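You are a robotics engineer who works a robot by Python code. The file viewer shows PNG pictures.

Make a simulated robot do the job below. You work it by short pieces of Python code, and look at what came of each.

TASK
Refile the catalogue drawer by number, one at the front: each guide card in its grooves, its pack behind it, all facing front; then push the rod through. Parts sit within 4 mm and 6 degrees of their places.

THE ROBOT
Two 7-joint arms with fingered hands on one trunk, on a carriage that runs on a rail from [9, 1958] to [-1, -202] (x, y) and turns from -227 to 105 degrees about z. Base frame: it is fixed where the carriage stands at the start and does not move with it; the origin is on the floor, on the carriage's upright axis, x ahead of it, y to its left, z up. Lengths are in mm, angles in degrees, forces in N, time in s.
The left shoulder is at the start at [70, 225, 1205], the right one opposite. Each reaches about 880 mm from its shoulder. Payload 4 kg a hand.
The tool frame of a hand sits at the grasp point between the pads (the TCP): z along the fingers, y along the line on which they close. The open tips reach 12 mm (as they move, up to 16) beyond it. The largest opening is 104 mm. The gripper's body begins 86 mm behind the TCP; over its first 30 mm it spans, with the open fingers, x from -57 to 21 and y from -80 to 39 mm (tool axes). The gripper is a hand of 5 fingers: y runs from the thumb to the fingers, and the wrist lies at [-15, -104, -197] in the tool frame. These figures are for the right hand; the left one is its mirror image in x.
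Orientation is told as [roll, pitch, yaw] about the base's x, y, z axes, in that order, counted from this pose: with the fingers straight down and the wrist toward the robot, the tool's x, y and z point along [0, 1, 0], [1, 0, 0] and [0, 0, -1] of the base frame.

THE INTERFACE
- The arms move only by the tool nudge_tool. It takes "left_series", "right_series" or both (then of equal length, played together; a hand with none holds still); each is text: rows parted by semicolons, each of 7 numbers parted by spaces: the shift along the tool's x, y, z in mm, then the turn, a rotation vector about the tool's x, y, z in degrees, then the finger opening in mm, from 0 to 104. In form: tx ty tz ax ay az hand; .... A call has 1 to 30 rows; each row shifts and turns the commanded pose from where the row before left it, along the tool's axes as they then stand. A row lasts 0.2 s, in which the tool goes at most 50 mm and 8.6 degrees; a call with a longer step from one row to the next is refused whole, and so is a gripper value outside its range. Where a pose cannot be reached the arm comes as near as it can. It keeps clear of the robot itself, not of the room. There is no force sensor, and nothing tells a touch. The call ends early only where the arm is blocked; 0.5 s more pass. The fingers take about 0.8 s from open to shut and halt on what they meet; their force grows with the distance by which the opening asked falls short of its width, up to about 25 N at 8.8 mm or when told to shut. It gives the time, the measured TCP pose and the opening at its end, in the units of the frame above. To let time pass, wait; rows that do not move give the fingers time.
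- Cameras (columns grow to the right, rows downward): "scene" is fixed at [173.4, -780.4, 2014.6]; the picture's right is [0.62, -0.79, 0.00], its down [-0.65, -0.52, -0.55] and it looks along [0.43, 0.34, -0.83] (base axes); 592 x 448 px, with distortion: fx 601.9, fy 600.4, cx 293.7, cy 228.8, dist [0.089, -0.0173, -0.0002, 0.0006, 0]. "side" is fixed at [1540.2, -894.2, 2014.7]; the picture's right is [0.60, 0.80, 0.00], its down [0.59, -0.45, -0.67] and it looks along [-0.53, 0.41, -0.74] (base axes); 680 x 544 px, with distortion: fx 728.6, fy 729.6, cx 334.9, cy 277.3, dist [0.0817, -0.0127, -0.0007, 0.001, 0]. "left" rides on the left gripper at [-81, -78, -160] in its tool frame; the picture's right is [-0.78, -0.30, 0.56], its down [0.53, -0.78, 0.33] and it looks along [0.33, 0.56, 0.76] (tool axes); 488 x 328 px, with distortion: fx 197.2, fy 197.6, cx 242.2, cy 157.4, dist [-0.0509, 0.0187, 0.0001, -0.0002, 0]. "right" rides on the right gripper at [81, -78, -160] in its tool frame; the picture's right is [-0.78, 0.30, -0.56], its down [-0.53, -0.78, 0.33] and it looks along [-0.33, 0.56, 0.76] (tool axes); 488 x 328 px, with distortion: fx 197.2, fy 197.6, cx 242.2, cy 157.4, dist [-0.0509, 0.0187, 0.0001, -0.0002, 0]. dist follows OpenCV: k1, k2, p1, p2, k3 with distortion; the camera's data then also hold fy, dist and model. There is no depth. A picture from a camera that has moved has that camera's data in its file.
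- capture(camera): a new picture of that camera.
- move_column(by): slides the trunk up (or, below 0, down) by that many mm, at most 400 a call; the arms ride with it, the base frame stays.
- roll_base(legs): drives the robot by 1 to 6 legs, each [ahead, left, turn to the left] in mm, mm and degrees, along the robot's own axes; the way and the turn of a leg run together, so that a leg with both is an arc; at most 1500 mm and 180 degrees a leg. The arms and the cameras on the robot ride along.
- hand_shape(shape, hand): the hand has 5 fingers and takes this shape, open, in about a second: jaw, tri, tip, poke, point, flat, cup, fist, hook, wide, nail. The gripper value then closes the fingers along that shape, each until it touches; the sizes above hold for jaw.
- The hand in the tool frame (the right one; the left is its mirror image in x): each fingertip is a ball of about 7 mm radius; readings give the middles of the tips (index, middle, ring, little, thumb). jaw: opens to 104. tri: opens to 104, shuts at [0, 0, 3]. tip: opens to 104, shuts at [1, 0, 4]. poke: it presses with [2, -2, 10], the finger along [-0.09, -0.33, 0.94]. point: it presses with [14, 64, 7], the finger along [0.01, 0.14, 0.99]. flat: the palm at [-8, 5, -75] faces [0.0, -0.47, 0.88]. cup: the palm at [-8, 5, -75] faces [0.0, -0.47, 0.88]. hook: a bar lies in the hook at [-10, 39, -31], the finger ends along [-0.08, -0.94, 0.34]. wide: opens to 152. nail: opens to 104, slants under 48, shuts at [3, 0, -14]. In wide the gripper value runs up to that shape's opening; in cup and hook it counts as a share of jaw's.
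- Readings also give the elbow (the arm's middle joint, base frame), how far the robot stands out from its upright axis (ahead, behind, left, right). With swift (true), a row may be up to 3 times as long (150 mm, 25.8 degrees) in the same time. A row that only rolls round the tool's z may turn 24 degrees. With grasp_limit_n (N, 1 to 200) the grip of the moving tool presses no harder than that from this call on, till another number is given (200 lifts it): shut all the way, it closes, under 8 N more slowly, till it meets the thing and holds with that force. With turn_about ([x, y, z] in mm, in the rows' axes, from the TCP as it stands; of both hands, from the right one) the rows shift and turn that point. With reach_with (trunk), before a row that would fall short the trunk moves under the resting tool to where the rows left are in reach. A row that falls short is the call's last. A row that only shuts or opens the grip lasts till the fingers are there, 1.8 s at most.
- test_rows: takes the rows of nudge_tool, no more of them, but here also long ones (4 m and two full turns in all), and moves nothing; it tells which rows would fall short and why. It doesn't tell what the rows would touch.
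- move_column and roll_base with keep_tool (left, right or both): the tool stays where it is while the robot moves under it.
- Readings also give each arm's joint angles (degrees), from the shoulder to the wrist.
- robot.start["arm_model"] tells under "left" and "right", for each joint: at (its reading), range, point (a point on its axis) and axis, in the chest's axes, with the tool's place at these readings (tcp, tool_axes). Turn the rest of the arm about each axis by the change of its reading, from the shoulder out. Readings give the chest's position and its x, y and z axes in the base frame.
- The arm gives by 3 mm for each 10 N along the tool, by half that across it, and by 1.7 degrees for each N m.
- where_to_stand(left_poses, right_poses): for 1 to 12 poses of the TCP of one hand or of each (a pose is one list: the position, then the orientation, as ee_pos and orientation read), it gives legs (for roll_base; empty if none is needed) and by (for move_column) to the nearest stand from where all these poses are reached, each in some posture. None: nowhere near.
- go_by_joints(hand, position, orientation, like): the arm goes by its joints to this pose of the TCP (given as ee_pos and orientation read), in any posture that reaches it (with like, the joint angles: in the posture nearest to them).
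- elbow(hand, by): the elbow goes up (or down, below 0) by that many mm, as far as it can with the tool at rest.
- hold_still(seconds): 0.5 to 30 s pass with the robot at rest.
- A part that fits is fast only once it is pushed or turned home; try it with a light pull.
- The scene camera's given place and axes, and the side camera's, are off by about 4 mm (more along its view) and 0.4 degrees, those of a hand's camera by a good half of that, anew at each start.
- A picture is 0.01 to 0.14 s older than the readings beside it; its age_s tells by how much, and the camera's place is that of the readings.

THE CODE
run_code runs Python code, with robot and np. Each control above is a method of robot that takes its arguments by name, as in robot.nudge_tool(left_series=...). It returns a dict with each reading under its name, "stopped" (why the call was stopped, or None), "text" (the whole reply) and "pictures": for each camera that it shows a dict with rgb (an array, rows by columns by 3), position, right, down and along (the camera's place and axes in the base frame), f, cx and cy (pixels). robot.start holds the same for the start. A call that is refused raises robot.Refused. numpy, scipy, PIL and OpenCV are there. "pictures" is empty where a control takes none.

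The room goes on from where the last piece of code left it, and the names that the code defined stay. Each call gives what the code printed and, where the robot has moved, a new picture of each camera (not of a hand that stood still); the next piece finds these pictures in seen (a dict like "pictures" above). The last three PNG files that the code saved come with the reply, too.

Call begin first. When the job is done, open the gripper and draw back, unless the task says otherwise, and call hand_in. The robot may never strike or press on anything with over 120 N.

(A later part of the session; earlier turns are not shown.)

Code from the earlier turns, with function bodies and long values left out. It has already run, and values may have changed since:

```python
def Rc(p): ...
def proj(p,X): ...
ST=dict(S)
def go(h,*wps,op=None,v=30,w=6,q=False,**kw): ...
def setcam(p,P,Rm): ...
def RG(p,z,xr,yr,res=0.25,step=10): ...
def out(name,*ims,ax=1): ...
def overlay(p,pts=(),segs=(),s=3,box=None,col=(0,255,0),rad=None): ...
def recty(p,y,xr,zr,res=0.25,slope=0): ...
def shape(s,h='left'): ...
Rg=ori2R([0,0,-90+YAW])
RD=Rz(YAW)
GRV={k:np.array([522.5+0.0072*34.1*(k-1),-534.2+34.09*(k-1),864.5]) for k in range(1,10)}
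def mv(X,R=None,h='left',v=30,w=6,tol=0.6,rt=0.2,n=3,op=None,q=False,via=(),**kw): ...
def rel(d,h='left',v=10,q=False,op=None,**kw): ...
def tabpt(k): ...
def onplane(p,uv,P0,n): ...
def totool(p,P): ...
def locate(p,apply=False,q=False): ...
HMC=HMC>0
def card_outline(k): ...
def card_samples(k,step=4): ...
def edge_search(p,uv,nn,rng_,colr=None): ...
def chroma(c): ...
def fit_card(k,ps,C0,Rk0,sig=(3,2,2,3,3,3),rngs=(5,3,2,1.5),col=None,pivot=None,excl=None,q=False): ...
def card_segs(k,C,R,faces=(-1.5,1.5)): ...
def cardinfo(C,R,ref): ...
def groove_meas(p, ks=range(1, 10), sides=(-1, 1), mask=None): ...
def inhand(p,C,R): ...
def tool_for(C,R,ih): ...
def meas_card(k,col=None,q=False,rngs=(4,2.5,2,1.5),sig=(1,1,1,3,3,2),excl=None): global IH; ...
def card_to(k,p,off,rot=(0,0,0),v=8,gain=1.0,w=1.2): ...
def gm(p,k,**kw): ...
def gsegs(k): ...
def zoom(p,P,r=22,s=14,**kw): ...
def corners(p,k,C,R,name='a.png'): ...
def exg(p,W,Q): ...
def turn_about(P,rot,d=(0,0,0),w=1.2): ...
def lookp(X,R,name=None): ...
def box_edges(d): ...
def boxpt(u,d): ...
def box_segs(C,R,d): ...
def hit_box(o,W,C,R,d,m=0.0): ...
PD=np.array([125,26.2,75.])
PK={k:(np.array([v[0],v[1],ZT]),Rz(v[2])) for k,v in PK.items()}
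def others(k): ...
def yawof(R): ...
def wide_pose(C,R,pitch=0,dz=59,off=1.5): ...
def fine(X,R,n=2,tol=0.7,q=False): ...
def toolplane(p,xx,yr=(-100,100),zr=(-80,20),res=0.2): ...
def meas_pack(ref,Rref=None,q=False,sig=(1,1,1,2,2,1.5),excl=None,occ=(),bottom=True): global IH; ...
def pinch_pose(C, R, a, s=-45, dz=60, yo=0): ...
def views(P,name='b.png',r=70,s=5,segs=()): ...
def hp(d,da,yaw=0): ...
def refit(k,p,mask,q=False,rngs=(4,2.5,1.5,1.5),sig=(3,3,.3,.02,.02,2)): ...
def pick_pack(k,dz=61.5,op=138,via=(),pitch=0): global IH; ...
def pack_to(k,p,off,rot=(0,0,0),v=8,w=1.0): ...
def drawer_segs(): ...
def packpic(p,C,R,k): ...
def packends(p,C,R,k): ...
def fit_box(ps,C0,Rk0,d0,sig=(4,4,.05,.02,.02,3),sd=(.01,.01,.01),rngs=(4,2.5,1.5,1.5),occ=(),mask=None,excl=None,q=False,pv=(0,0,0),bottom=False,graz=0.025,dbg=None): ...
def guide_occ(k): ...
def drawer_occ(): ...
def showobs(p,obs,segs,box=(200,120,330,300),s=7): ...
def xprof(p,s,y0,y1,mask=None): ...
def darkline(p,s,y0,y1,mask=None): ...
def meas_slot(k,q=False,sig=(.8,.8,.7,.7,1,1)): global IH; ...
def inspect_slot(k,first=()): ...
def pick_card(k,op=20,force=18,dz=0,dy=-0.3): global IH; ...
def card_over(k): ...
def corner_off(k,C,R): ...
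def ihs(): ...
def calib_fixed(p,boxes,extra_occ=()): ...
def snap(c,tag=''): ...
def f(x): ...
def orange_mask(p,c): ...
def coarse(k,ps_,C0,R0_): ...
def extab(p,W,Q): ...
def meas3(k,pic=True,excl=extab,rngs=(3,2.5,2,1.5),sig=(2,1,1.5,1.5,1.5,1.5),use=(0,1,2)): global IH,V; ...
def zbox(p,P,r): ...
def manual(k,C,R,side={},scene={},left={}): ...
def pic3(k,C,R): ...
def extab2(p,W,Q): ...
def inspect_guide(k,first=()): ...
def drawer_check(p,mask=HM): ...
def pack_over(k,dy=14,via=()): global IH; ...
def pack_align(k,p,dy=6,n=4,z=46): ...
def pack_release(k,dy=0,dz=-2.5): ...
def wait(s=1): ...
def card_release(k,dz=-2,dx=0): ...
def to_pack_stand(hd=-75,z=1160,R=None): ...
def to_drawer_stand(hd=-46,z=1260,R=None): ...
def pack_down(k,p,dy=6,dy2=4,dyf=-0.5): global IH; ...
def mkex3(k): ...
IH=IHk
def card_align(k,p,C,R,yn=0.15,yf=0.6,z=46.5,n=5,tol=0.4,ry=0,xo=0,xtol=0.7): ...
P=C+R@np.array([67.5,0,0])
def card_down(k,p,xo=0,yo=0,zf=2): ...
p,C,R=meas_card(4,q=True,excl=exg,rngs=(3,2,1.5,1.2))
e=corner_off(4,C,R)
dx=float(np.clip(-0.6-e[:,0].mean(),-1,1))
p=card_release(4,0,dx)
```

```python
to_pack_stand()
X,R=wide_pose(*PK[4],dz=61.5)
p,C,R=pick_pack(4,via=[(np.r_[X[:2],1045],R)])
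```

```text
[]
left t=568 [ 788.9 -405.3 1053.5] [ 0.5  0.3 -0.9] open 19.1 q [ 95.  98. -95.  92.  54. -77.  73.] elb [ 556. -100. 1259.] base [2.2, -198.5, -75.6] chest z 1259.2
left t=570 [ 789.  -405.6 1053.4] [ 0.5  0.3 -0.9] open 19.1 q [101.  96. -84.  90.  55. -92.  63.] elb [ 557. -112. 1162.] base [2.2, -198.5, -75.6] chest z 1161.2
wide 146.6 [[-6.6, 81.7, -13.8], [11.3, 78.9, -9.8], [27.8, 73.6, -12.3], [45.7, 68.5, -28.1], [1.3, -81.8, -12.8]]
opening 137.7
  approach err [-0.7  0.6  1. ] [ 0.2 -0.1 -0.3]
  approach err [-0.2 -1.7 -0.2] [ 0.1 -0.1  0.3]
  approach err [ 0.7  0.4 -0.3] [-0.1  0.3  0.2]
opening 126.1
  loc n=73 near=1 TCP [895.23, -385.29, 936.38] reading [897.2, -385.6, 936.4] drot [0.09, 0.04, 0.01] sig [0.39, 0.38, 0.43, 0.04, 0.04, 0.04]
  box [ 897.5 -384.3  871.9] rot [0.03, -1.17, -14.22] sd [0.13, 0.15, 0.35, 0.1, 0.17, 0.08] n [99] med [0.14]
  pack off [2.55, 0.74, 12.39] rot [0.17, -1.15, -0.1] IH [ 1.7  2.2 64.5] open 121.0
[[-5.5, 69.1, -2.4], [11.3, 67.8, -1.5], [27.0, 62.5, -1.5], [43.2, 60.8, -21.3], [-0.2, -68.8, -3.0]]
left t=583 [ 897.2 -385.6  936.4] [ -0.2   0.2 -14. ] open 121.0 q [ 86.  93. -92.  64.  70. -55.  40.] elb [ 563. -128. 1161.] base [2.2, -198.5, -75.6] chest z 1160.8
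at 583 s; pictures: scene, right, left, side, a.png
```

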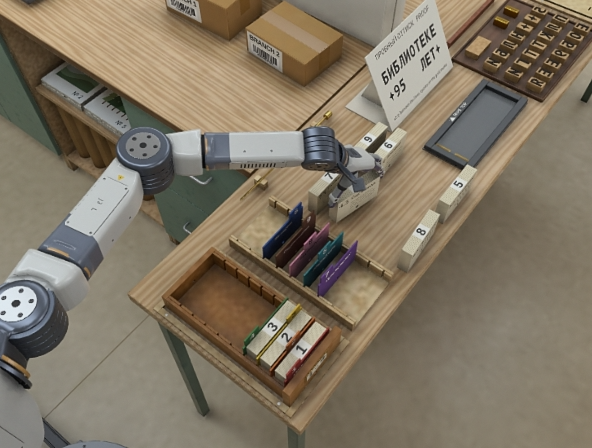

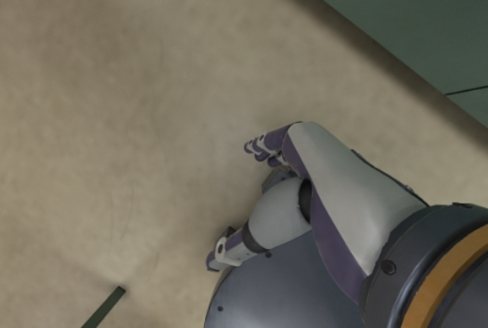

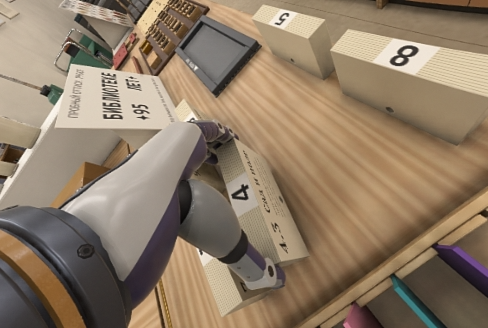

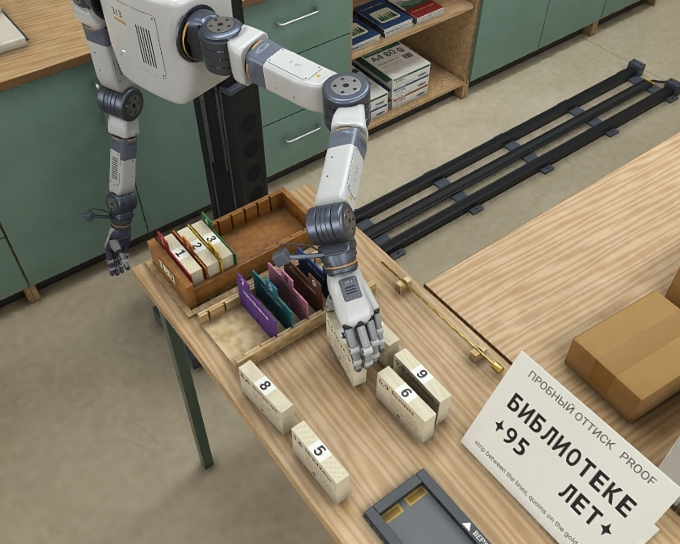

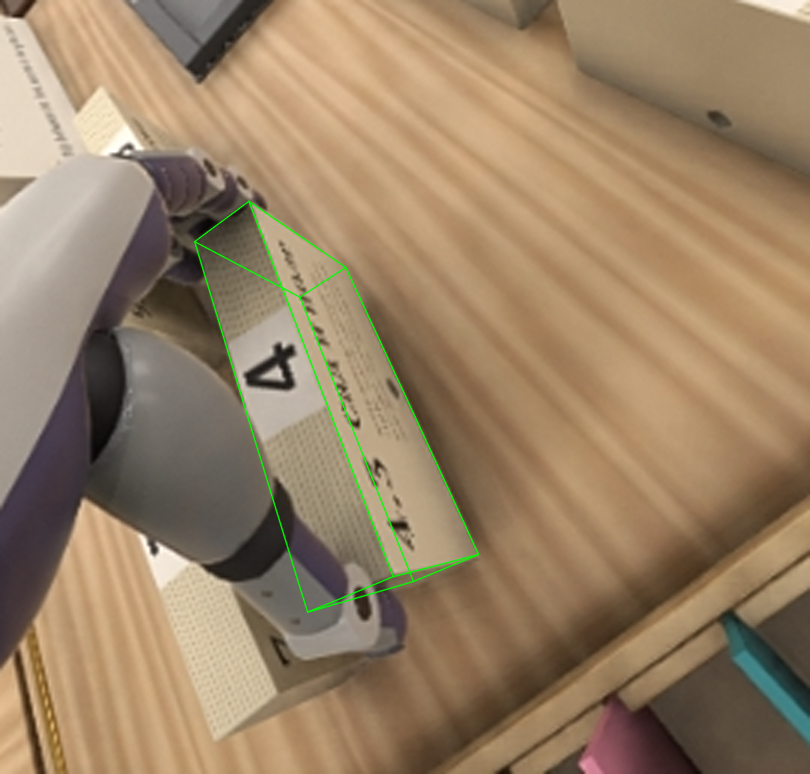

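```python
to_drawer_stand()
p,C,R=pack_over(4)
p,C,R=pack_align(4,p)
out('a.png',showobs(p,p['obs'],box_segs(C,R,PD),box=(190,110,340,310),s=5))
```

```text
left t=588 [ 788.  -400.2 1056.6] [ 0.1  0.1 -0.4] open 118.9 q [ 95. 100. -96.  94.  54. -77.  73.] elb [ 552.  -92. 1258.] base [2.2, -198.5, -75.6] chest z 1260.9
[]
left t=593 [ 788.6 -398.7 1056.1] [ 0.  -0.1 -0.2] open 118.8 q [ 92.  49. -94.  72.  56. -76.  74.] elb [ 549.  -92. 1268.] base [0.5, -201.6, -45.4] chest z 1260.9
  TCP [ 523.8 -402.   983. ] dl [69.7, 69.6, 69.8] pack off [-2.4 13.7 54.2] rot [0.4 2.  0.3] IH [ 0.7 -1.  64.4] open 118.7 n 129
left t=598 [ 523.2 -402.3  982.4] [ 0.   1.4 -0.2] open 118.7 q [ 84.  48. -97. 118.  49. -98. 117.] elb [ 550.  -97. 1234.] base [0.5, -201.6, -45.4] chest z 1260.9
  TCP [ 524.4 -409.7  974.9] dl [70.1, 70.0, 70.2] pack off [ 0.6  4.8 46.1] rot [-0.6 -0.1  0. ] IH [ 0.2 -1.2 64.3] open 118.7 n 85
  TCP [ 523.4 -408.6  974.8] dl [70.1, 69.8, 70.2] pack off [-0.8  6.5 45.9] rot [-0.2  0.2 -0. ] IH [ 0.3 -1.  64.4] open 118.7 n 93
  TCP [ 524.3 -409.9  974.9] dl [70.3, 70.2, 70.3] pack off [ 0.5  5.4 46.1] rot [ 0.  -0.1 -0. ] IH [ 0.2 -1.2 64.3] open 118.7 n 85
at 604 s; pictures: scene, right, left, side, a.png
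```

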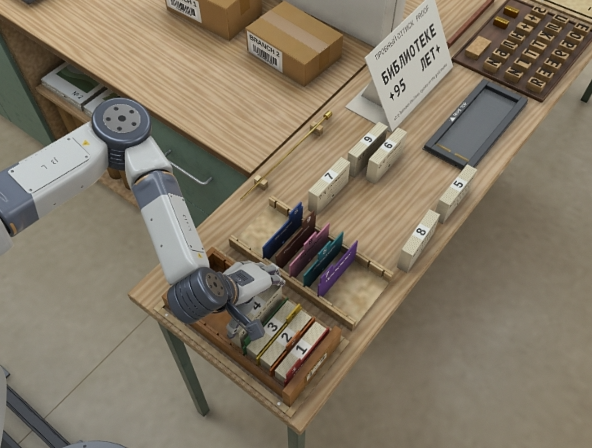

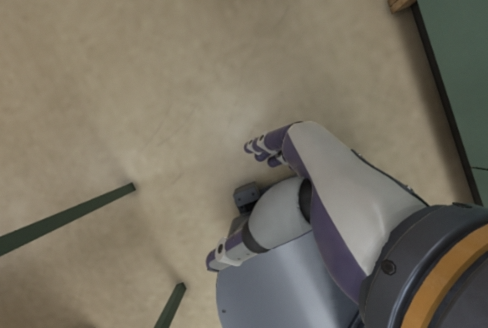

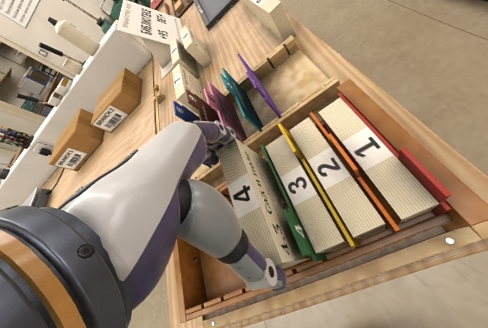

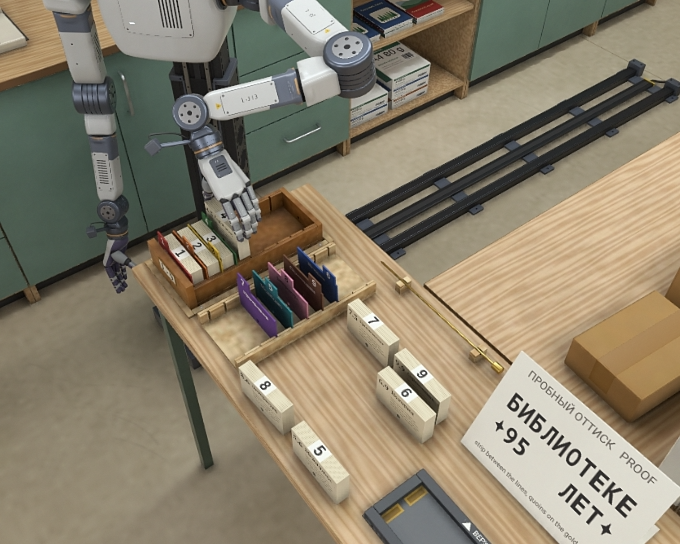

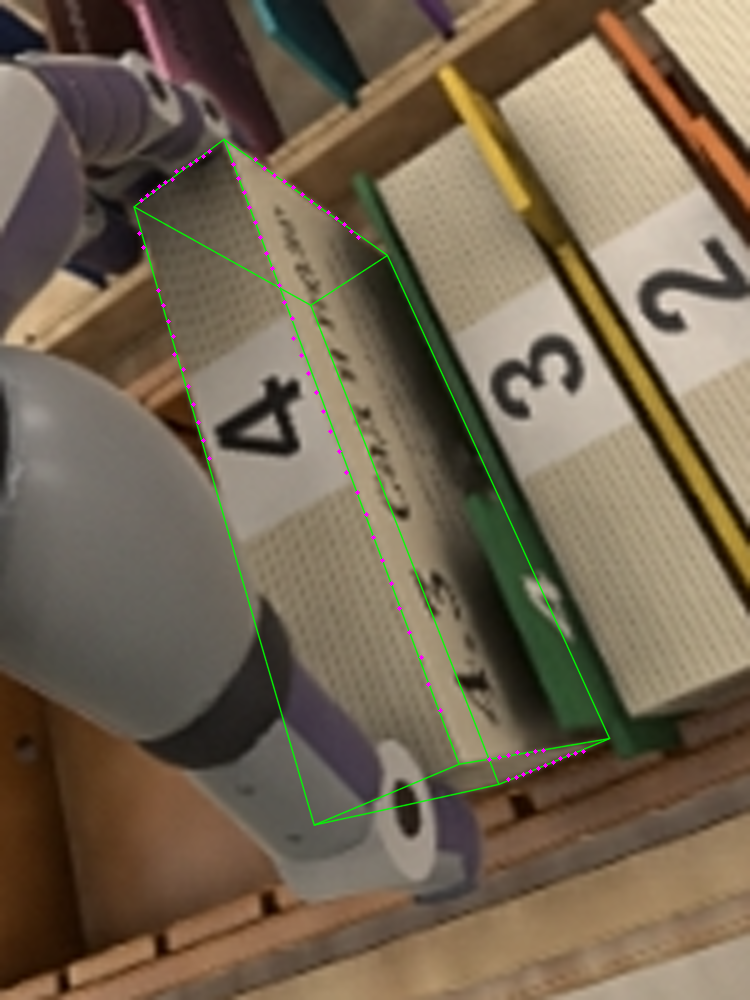

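```python
p,C,R=pack_down(4,p)
```

```text
TCP [ 524.3 -408.8  965.5] dl [70.0, 69.9, 70.1] pack off [ 0.5  6.3 36.5] rot [-0.2 -0.2 -0.1] IH [-0.  -1.1 64.4] open 118.7 n 80
  TCP [ 523.9 -410.7  934. ] dl [69.6, 69.4, 69.8] pack off [0.2 4.6 5.1] rot [ 0.3 -0.3 -0.2] IH [ 0.2 -1.  64.4] open 118.7 n 47
  TCP [ 523.6 -417.2  931.1] dl [69.5, 69.6, 69.8] pack off [ 0.  -1.7  2.1] rot [ 0.5 -0.4 -0.1] IH [ 0.4 -1.  64.5] open 118.7 n 44
  by first grip [-0.1 -1.9  2.3]
at 610 s; pictures: scene, left, side, a.png
```

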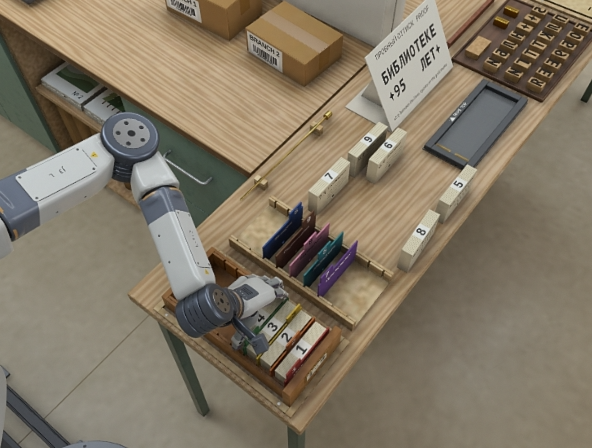

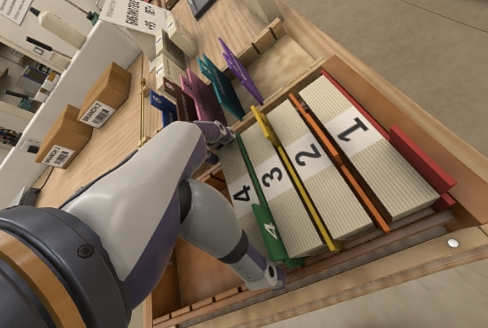

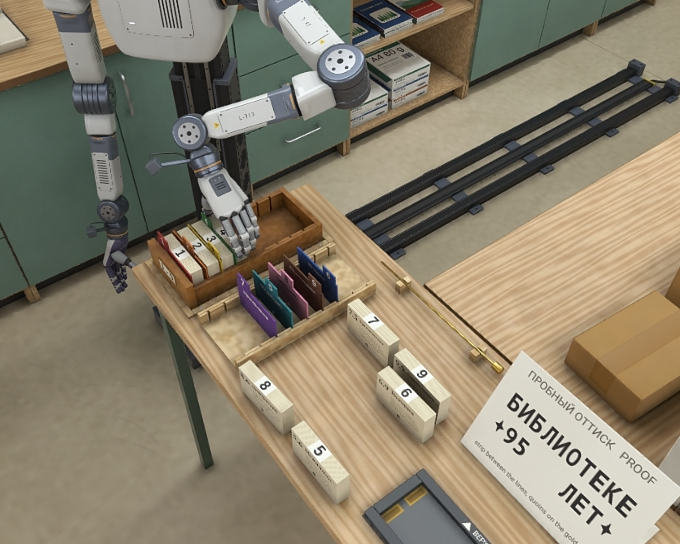

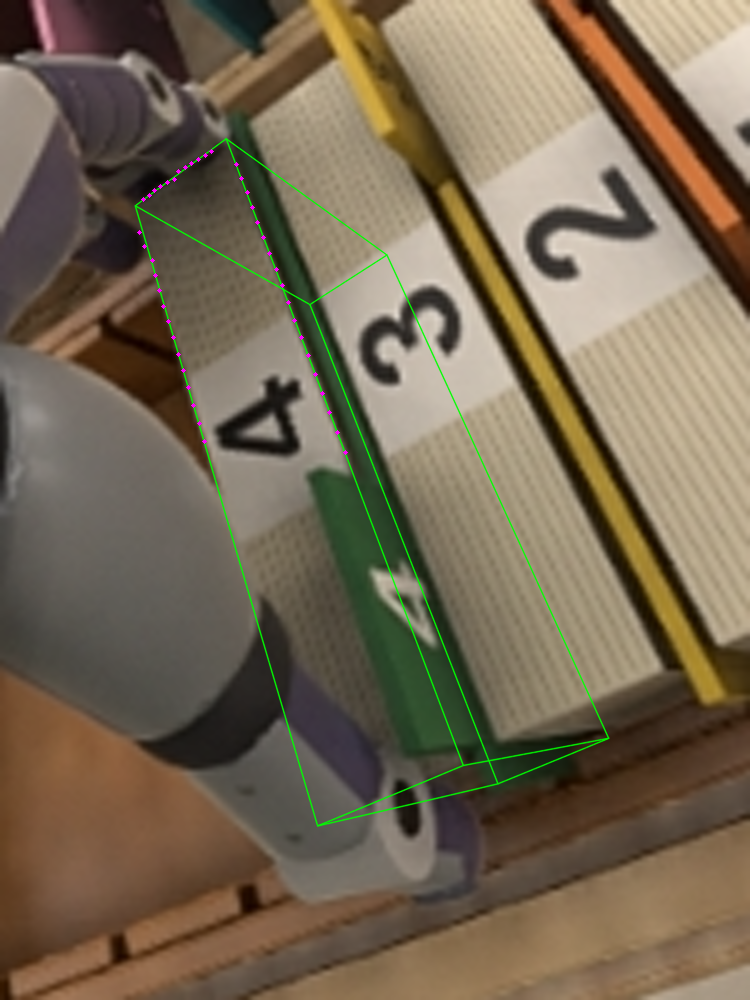

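```python
rel([0,1.3,0],v=2,q=True)
p,C,R=pack_release(4,dy=0,dz=-2.3);PK[4]=(C,R);drawer_check(p)
```

```text
opening 127.9
opening 140.4
tri 98.8 [[-8.7, 58.8, 3.4], [8.1, 60.3, 3.6], [25.2, -6.7, -52.1], [37.1, -8.4, -56.1], [-0.9, -60.4, 1.9]]
opening 21.3
  loc n=200 near=25 TCP [595.41, -427.81, 1006.21] reading [595.4, -428.0, 1007.5] drot [0.08, -0.13, 0.12] sig [0.18, 0.17, 0.36, 0.02, 0.01, 0.01]
  box [ 522.8 -416.1  866.2] rot [0.03, 0.01, -0.57] sd [0.15, 0.07, 0.23, 0.06, 0.15, 0.06] n [112] med [0.1]
pack 4 off [-0.56, -0.99, 1.69] rot [0.03, 0.01, -0.19]
  grooves {(-1, 5): -1.6, (-1, 6): -1.35, (-1, 7): -1.15, (1, 5): -1.5, (1, 6): -1.35, (1, 7): -1.15}
dark [[72.4, 71.0, None], [72.4, 68.2, 68.2]]
{(-1, 5): -1.6, (-1, 6): -1.35, (-1, 7): -1.15, (1, 5): -1.5, (1, 6): -1.35, (1, 7): -1.15}
at 625 s; pictures: scene, left, side, a.png
```

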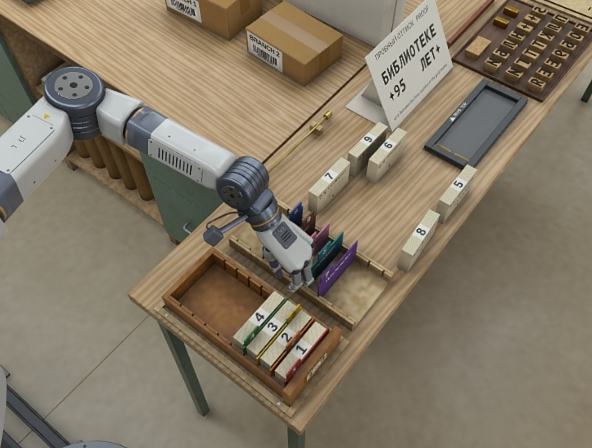

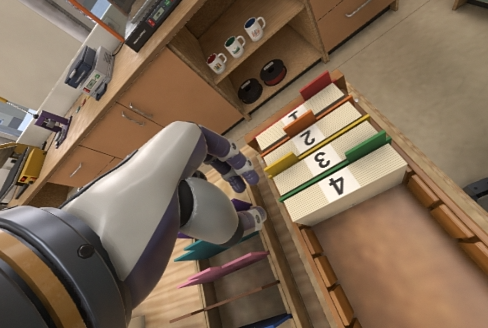

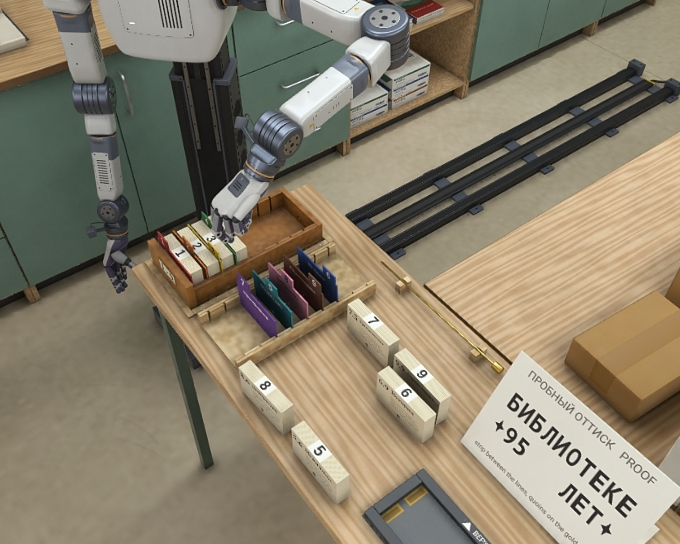

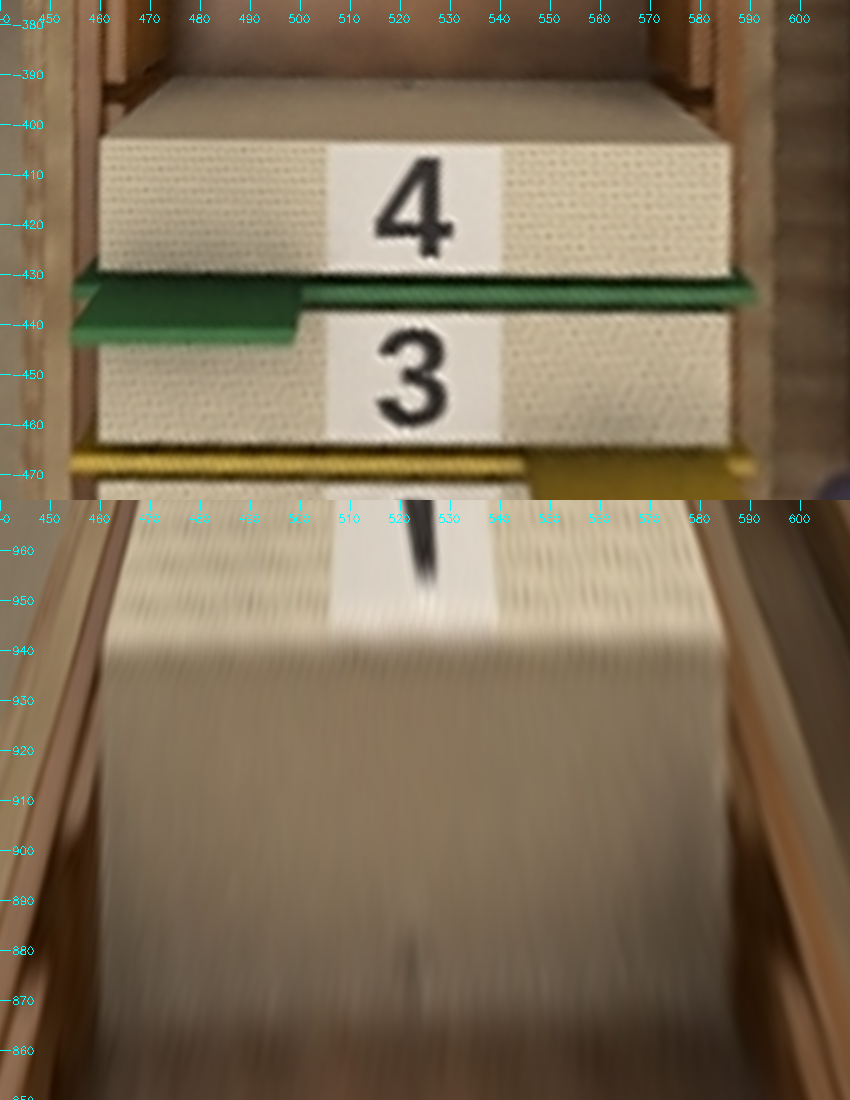

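```python
for X in ([590,-330,1020],[600,-380,1060]):
    go('left',(X,Rg),v=20,q=True);wait(1);p=snap('left');locate(p,True);drawer_check(p)
out('a.png',RG(p,908,(430,620),(-580,-200),0.3))
```

```text
  loc n=219 near=49 TCP [591.35, -331.43, 1020.77] reading [589.9, -332.5, 1020.3] drot [0.03, -0.11, 0.07] sig [0.11, 0.11, 0.21, 0.01, 0.01, 0.01]
dark [[70.1, 69.7, 69.7], [69.4, 69.2, 69.2]]
{(-1, 5): -0.3, (-1, 6): -0.35, (-1, 7): -0.2, (-1, 8): -0.1, (-1, 9): -0.05, (1, 5): -0.7, (1, 6): -0.65, (1, 7): -0.35, (1, 8): -0.3, (1, 9): -0.25}
  loc n=202 near=47 TCP [602.34, -381.92, 1060.57] reading [601.6, -381.6, 1059.4] drot [0.06, -0.11, 0.06] sig [0.16, 0.15, 0.29, 0.02, 0.01, 0.01]
dark [[70.5, 69.9, 69.8], [71.9, 68.9, 69.1]]
{(-1, 5): -0.8, (-1, 6): -0.75, (-1, 7): -0.7, (-1, 8): -0.5, (1, 5): -0.85, (1, 6): -0.95, (1, 7): -0.85, (1, 8): -0.8, (1, 9): -0.45}
at 629 s; pictures: scene, left, side, a.png
```

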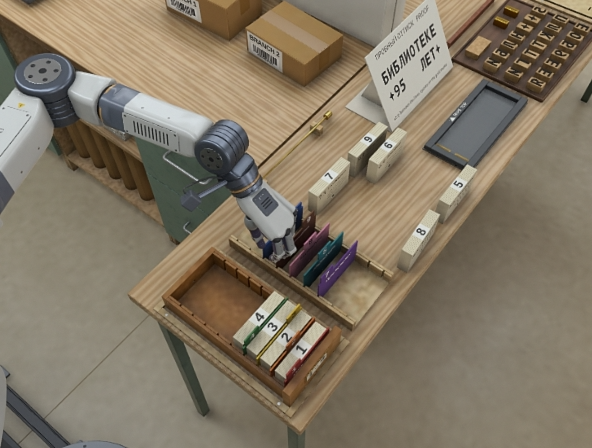

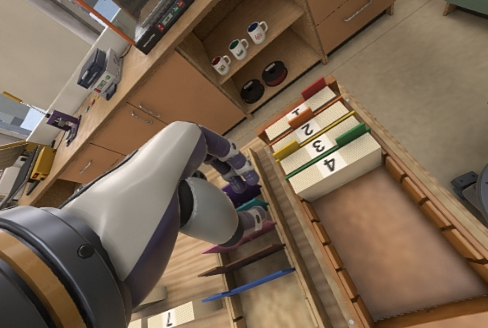

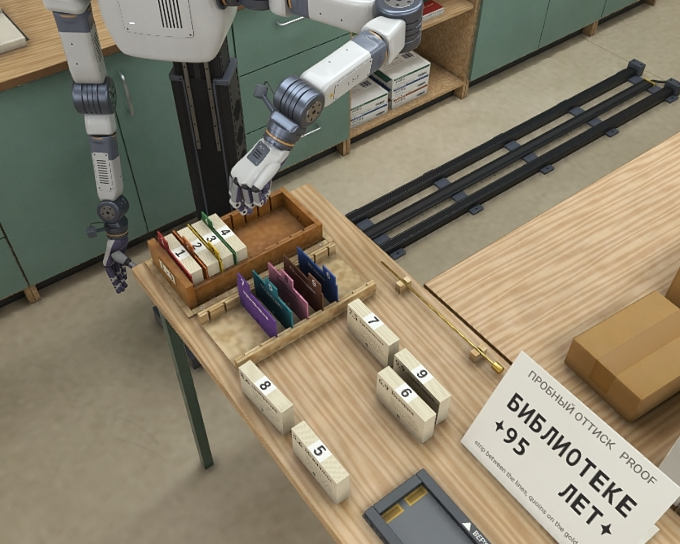

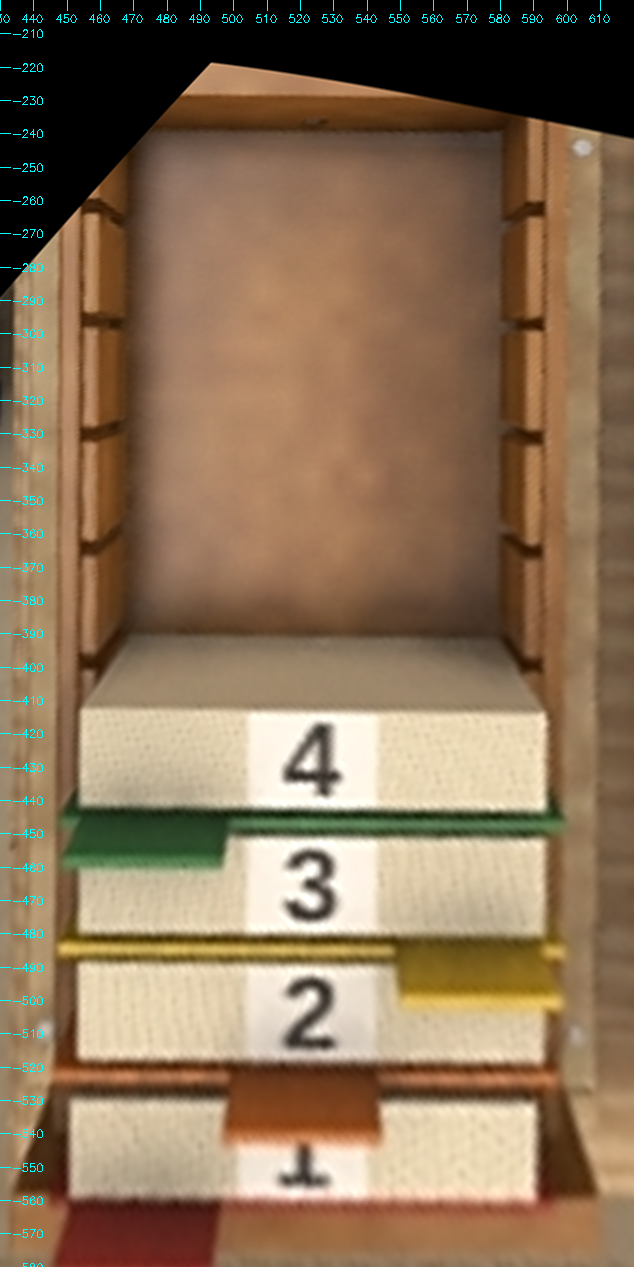

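```python
def drawer_fix(p,k,mask=None,q=False):
    mask=HMC if mask is None else mask
    g=groove_meas(p,range(k+1,min(k+4,10)),mask=mask);v=[x[0] for x in g.values()]
    dy=float(np.median(v)) if len(v)>=2 else 0
    y=34.09*(k-1)+14
    n_=darkline(p,-1,y,min(y+70,300),mask);f_=darkline(p,1,y,min(y+70,300),mask);dx=0
    if n_ is not None and f_ is not None and abs(n_+f_-138.9)<0.9: dx=(f_-n_)/2
    sh=-(RD@np.array([dx,dy,0]));setcam(p,p['position']+sh,Rc(p).T);p['X']=p['X']+sh
    if not q: print('   fix dx %.2f dy %.2f'%(dx,dy),'n',len(v),n_,f_)
def meas_cardD(k,rngs=(2.5,2,1.5,1.2),sig=(1,1,1,3,3,2),excl=None):
    global IH
    p=snap('left');locate(p,True,q=True);drawer_fix(p,k);C0=p['X']+p['R']@IH[0];R0_=p['R']@IH[1]
    uv=proj(p,C0+R0_@np.array([-50,1.5,30]))[0].round().astype(int);col=p['rgb'][uv[1]-1:uv[1]+2,uv[0]-1:uv[0]+2].mean((0,1))
    C,R=fit_card(k,[p],C0,R0_,sig=sig,rngs=rngs,col=col,q=True,excl=excl);IH=inhand(p,C,R);cardinfo(C,R,GRV[k]);return p,C,R
def card_align(k,p,C,R,yn=0.2,yf=0.6,z=47,n=6,tol=0.4,ry=0,xo=0,xtol=0.7):
    for i in range(n):
        card_to(k,p,[xo,(yn+yf)/2,z],rot=(0,ry,np.degrees((yf-yn)/135)),v=3,gain=1 if i<1 else 0.65,w=0.9)
        p,C,R=meas_cardD(k);e=corner_off(k,C,R)
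        if abs(e[0,1]-yn)<tol and abs(e[1,1]-yf)<tol and abs(e[:,0].mean()-xo)<xtol: break
    return p,C,R
p,C,R=pick_card(5,op=14,force=10,dz=1)
```

```text
opening 14.2
left t=640 [ 718.  -428.8  958.3] [ -0.3   0.1 -90.4] open 13.8 q [ 79.  52. -90.  63. 114. -50. -45.] elb [ 548.  -73. 1217.] base [0.5, -201.6, -45.4] chest z 1260.9
   vis err [-0.  -0.5  1.1] [0.17, 0.2, 0.09]
opening 0.1
0.1 [[-8.4, 7.3, 3.4], [9.3, 7.3, 4.1], [25.0, -4.7, -65.5], [37.0, -5.3, -69.0], [0.2, -7.0, 3.3]]
  loc n=185 near=17 TCP [717.8, -428.72, 998.34] reading [717.3, -428.9, 999.2] drot [0.05, -0.1, 0.09] sig [0.17, 0.17, 0.38, 0.02, 0.01, 0.01]
  card 5 x [-0.28, -0.86, 0.8, -0.52, -0.75, 1.03] sd [0.14, 0.22, 0.52, 0.1, 0.14, 0.1] n [70] med [0.04]
  near corner [127.83, -27.68, 42.17] far corner [262.8, -25.29, 43.92] rot [1.96, -0.73, 1.03]
at 645 s; pictures: scene, left, side, a.png
```

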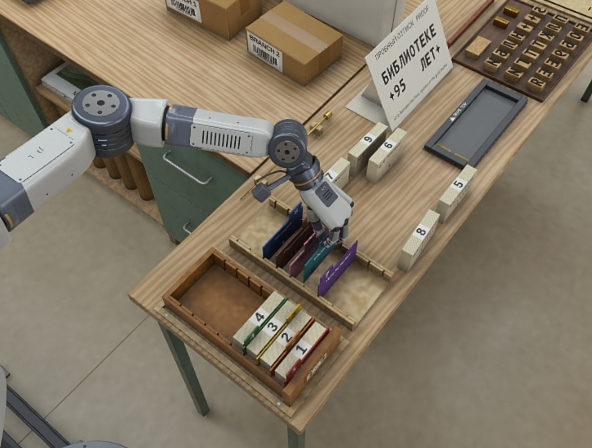

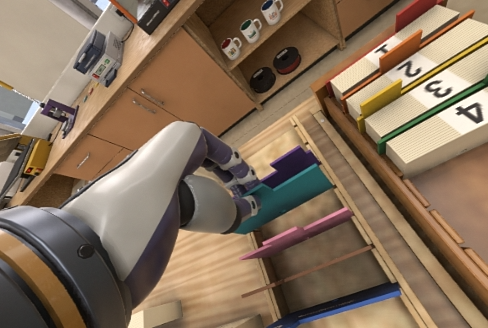

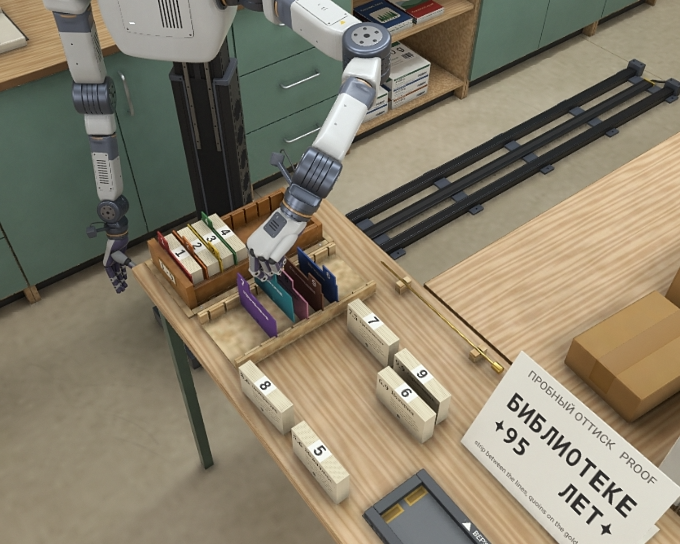

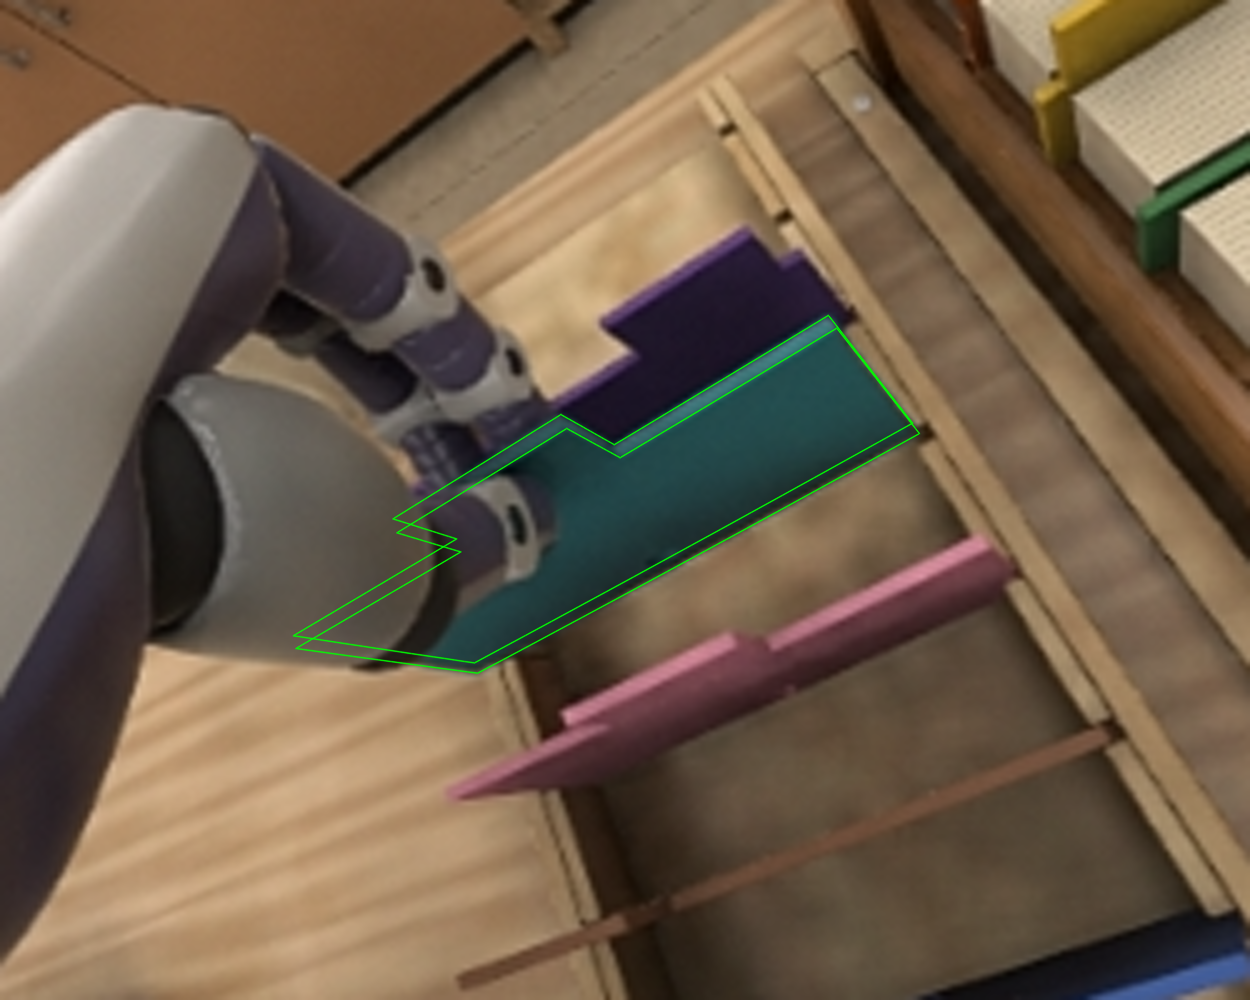

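```python
p,C,R=card_over(5)
p,C,R=card_align(5,p,C,R,yn=0.2,yf=0.6,z=46.5,xo=-0.4);corners(p,5,C,R);print(IH[0])
```

```text
near corner [-72.02, 11.52, 53.18] far corner [62.71, 7.57, 45.65] rot [1.28, 3.18, -1.71]
   fix dx -0.65 dy -0.75 n 5 70.1 68.8
  near corner [-66.24, -1.25, 47.47] far corner [68.69, 1.48, 50.87] rot [-0.92, -1.45, 1.15]
   fix dx -0.70 dy -0.40 n 5 70.1 68.7
  near corner [-66.47, -0.73, 46.27] far corner [68.49, 1.11, 48.78] rot [-0.55, -1.07, 0.78]
   fix dx -0.80 dy -0.15 n 5 70.1 68.5
  near corner [-66.8, 0.92, 46.28] far corner [68.2, 1.33, 46.59] rot [-0.2, -0.13, 0.17]
   fix dx -1.00 dy -0.40 n 5 70.3 68.3
  near corner [-67.35, 0.73, 45.79] far corner [67.65, 0.95, 46.38] rot [0.05, -0.25, 0.09]
   fix dx -0.95 dy -0.65 n 5 70.2 68.3
  near corner [-67.33, 0.78, 45.75] far corner [67.67, 1.02, 46.3] rot [0.06, -0.23, 0.1]
   fix dx -1.00 dy -0.60 n 5 70.4 68.4
  near corner [-67.72, -0.11, 47.17] far corner [67.28, 0.25, 46.94] rot [0.25, 0.1, 0.15]
[-1.1 -3.5 90.3]
at 659 s; pictures: scene, left, side, a.png
```

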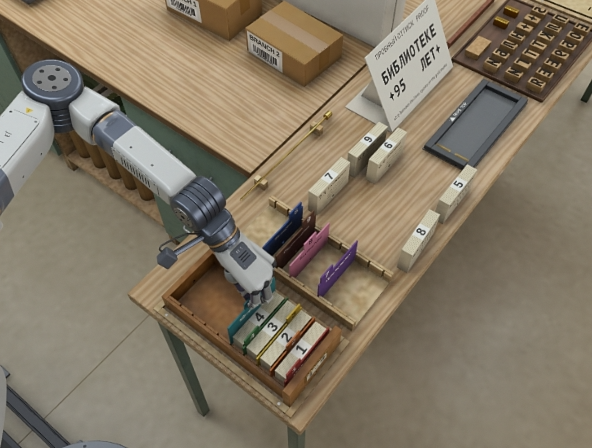

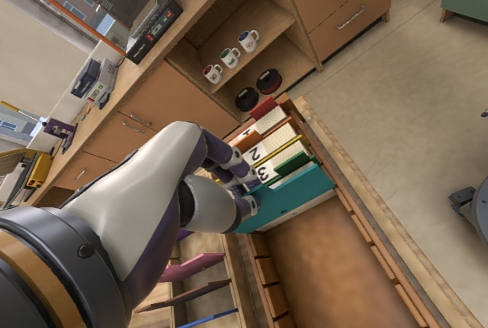

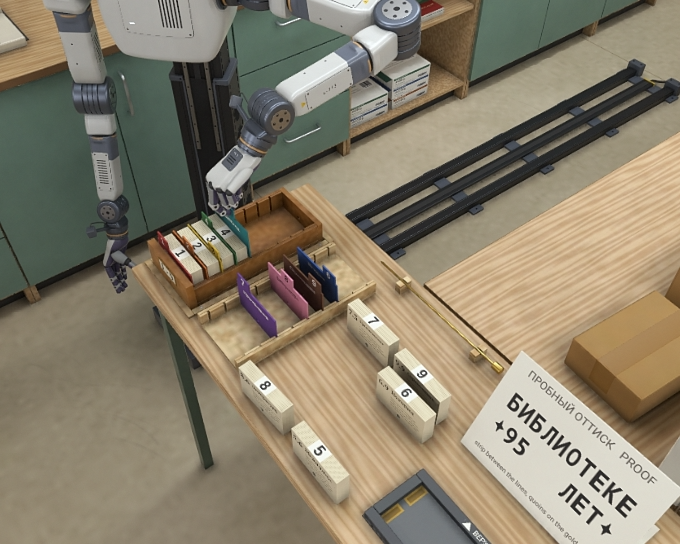

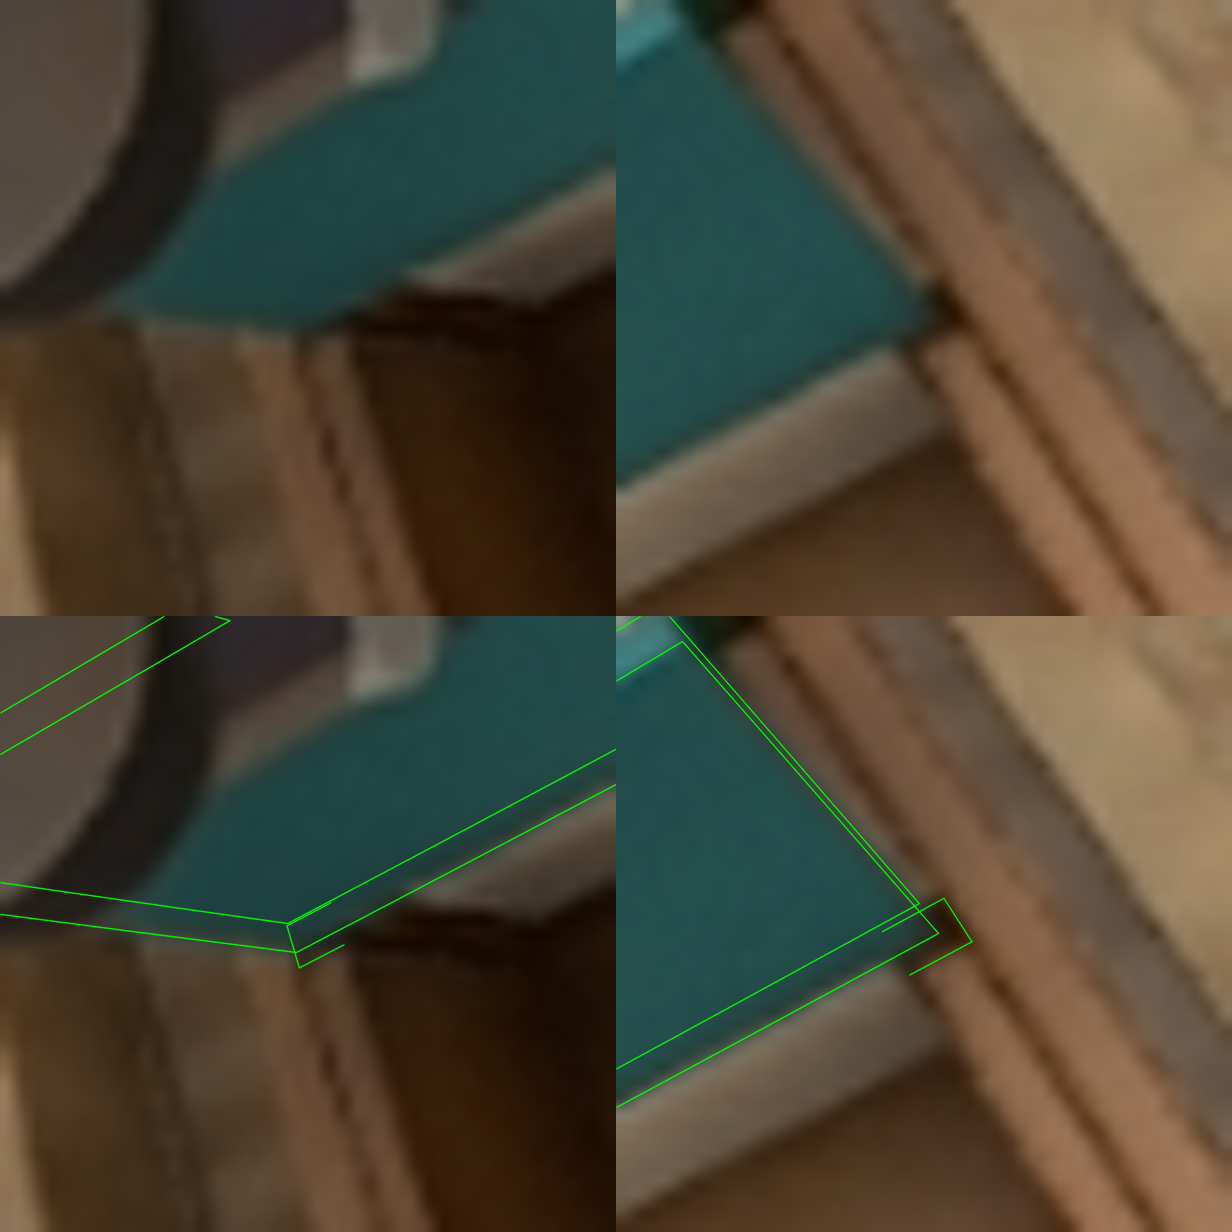

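```python
rel([-0.2,0.25,-6.5],v=2.5,q=True);wait(0.9);IH_=IH;p,C,R=meas_cardD(5,excl=exg,rngs=(3,2,1.5,1.2));corners(p,5,C,R);print(IH_[0],IH[0])
```

```text
fix dx -0.85 dy -0.60 n 5 70.1 68.4
  near corner [-68.19, 0.9, 40.47] far corner [66.81, 0.32, 40.23] rot [-0.12, 0.1, -0.25]
[-1.1 -3.5 90.3] [-1.1 -3.3 89.8]
at 661 s; pictures: scene, left, side, a.png
```

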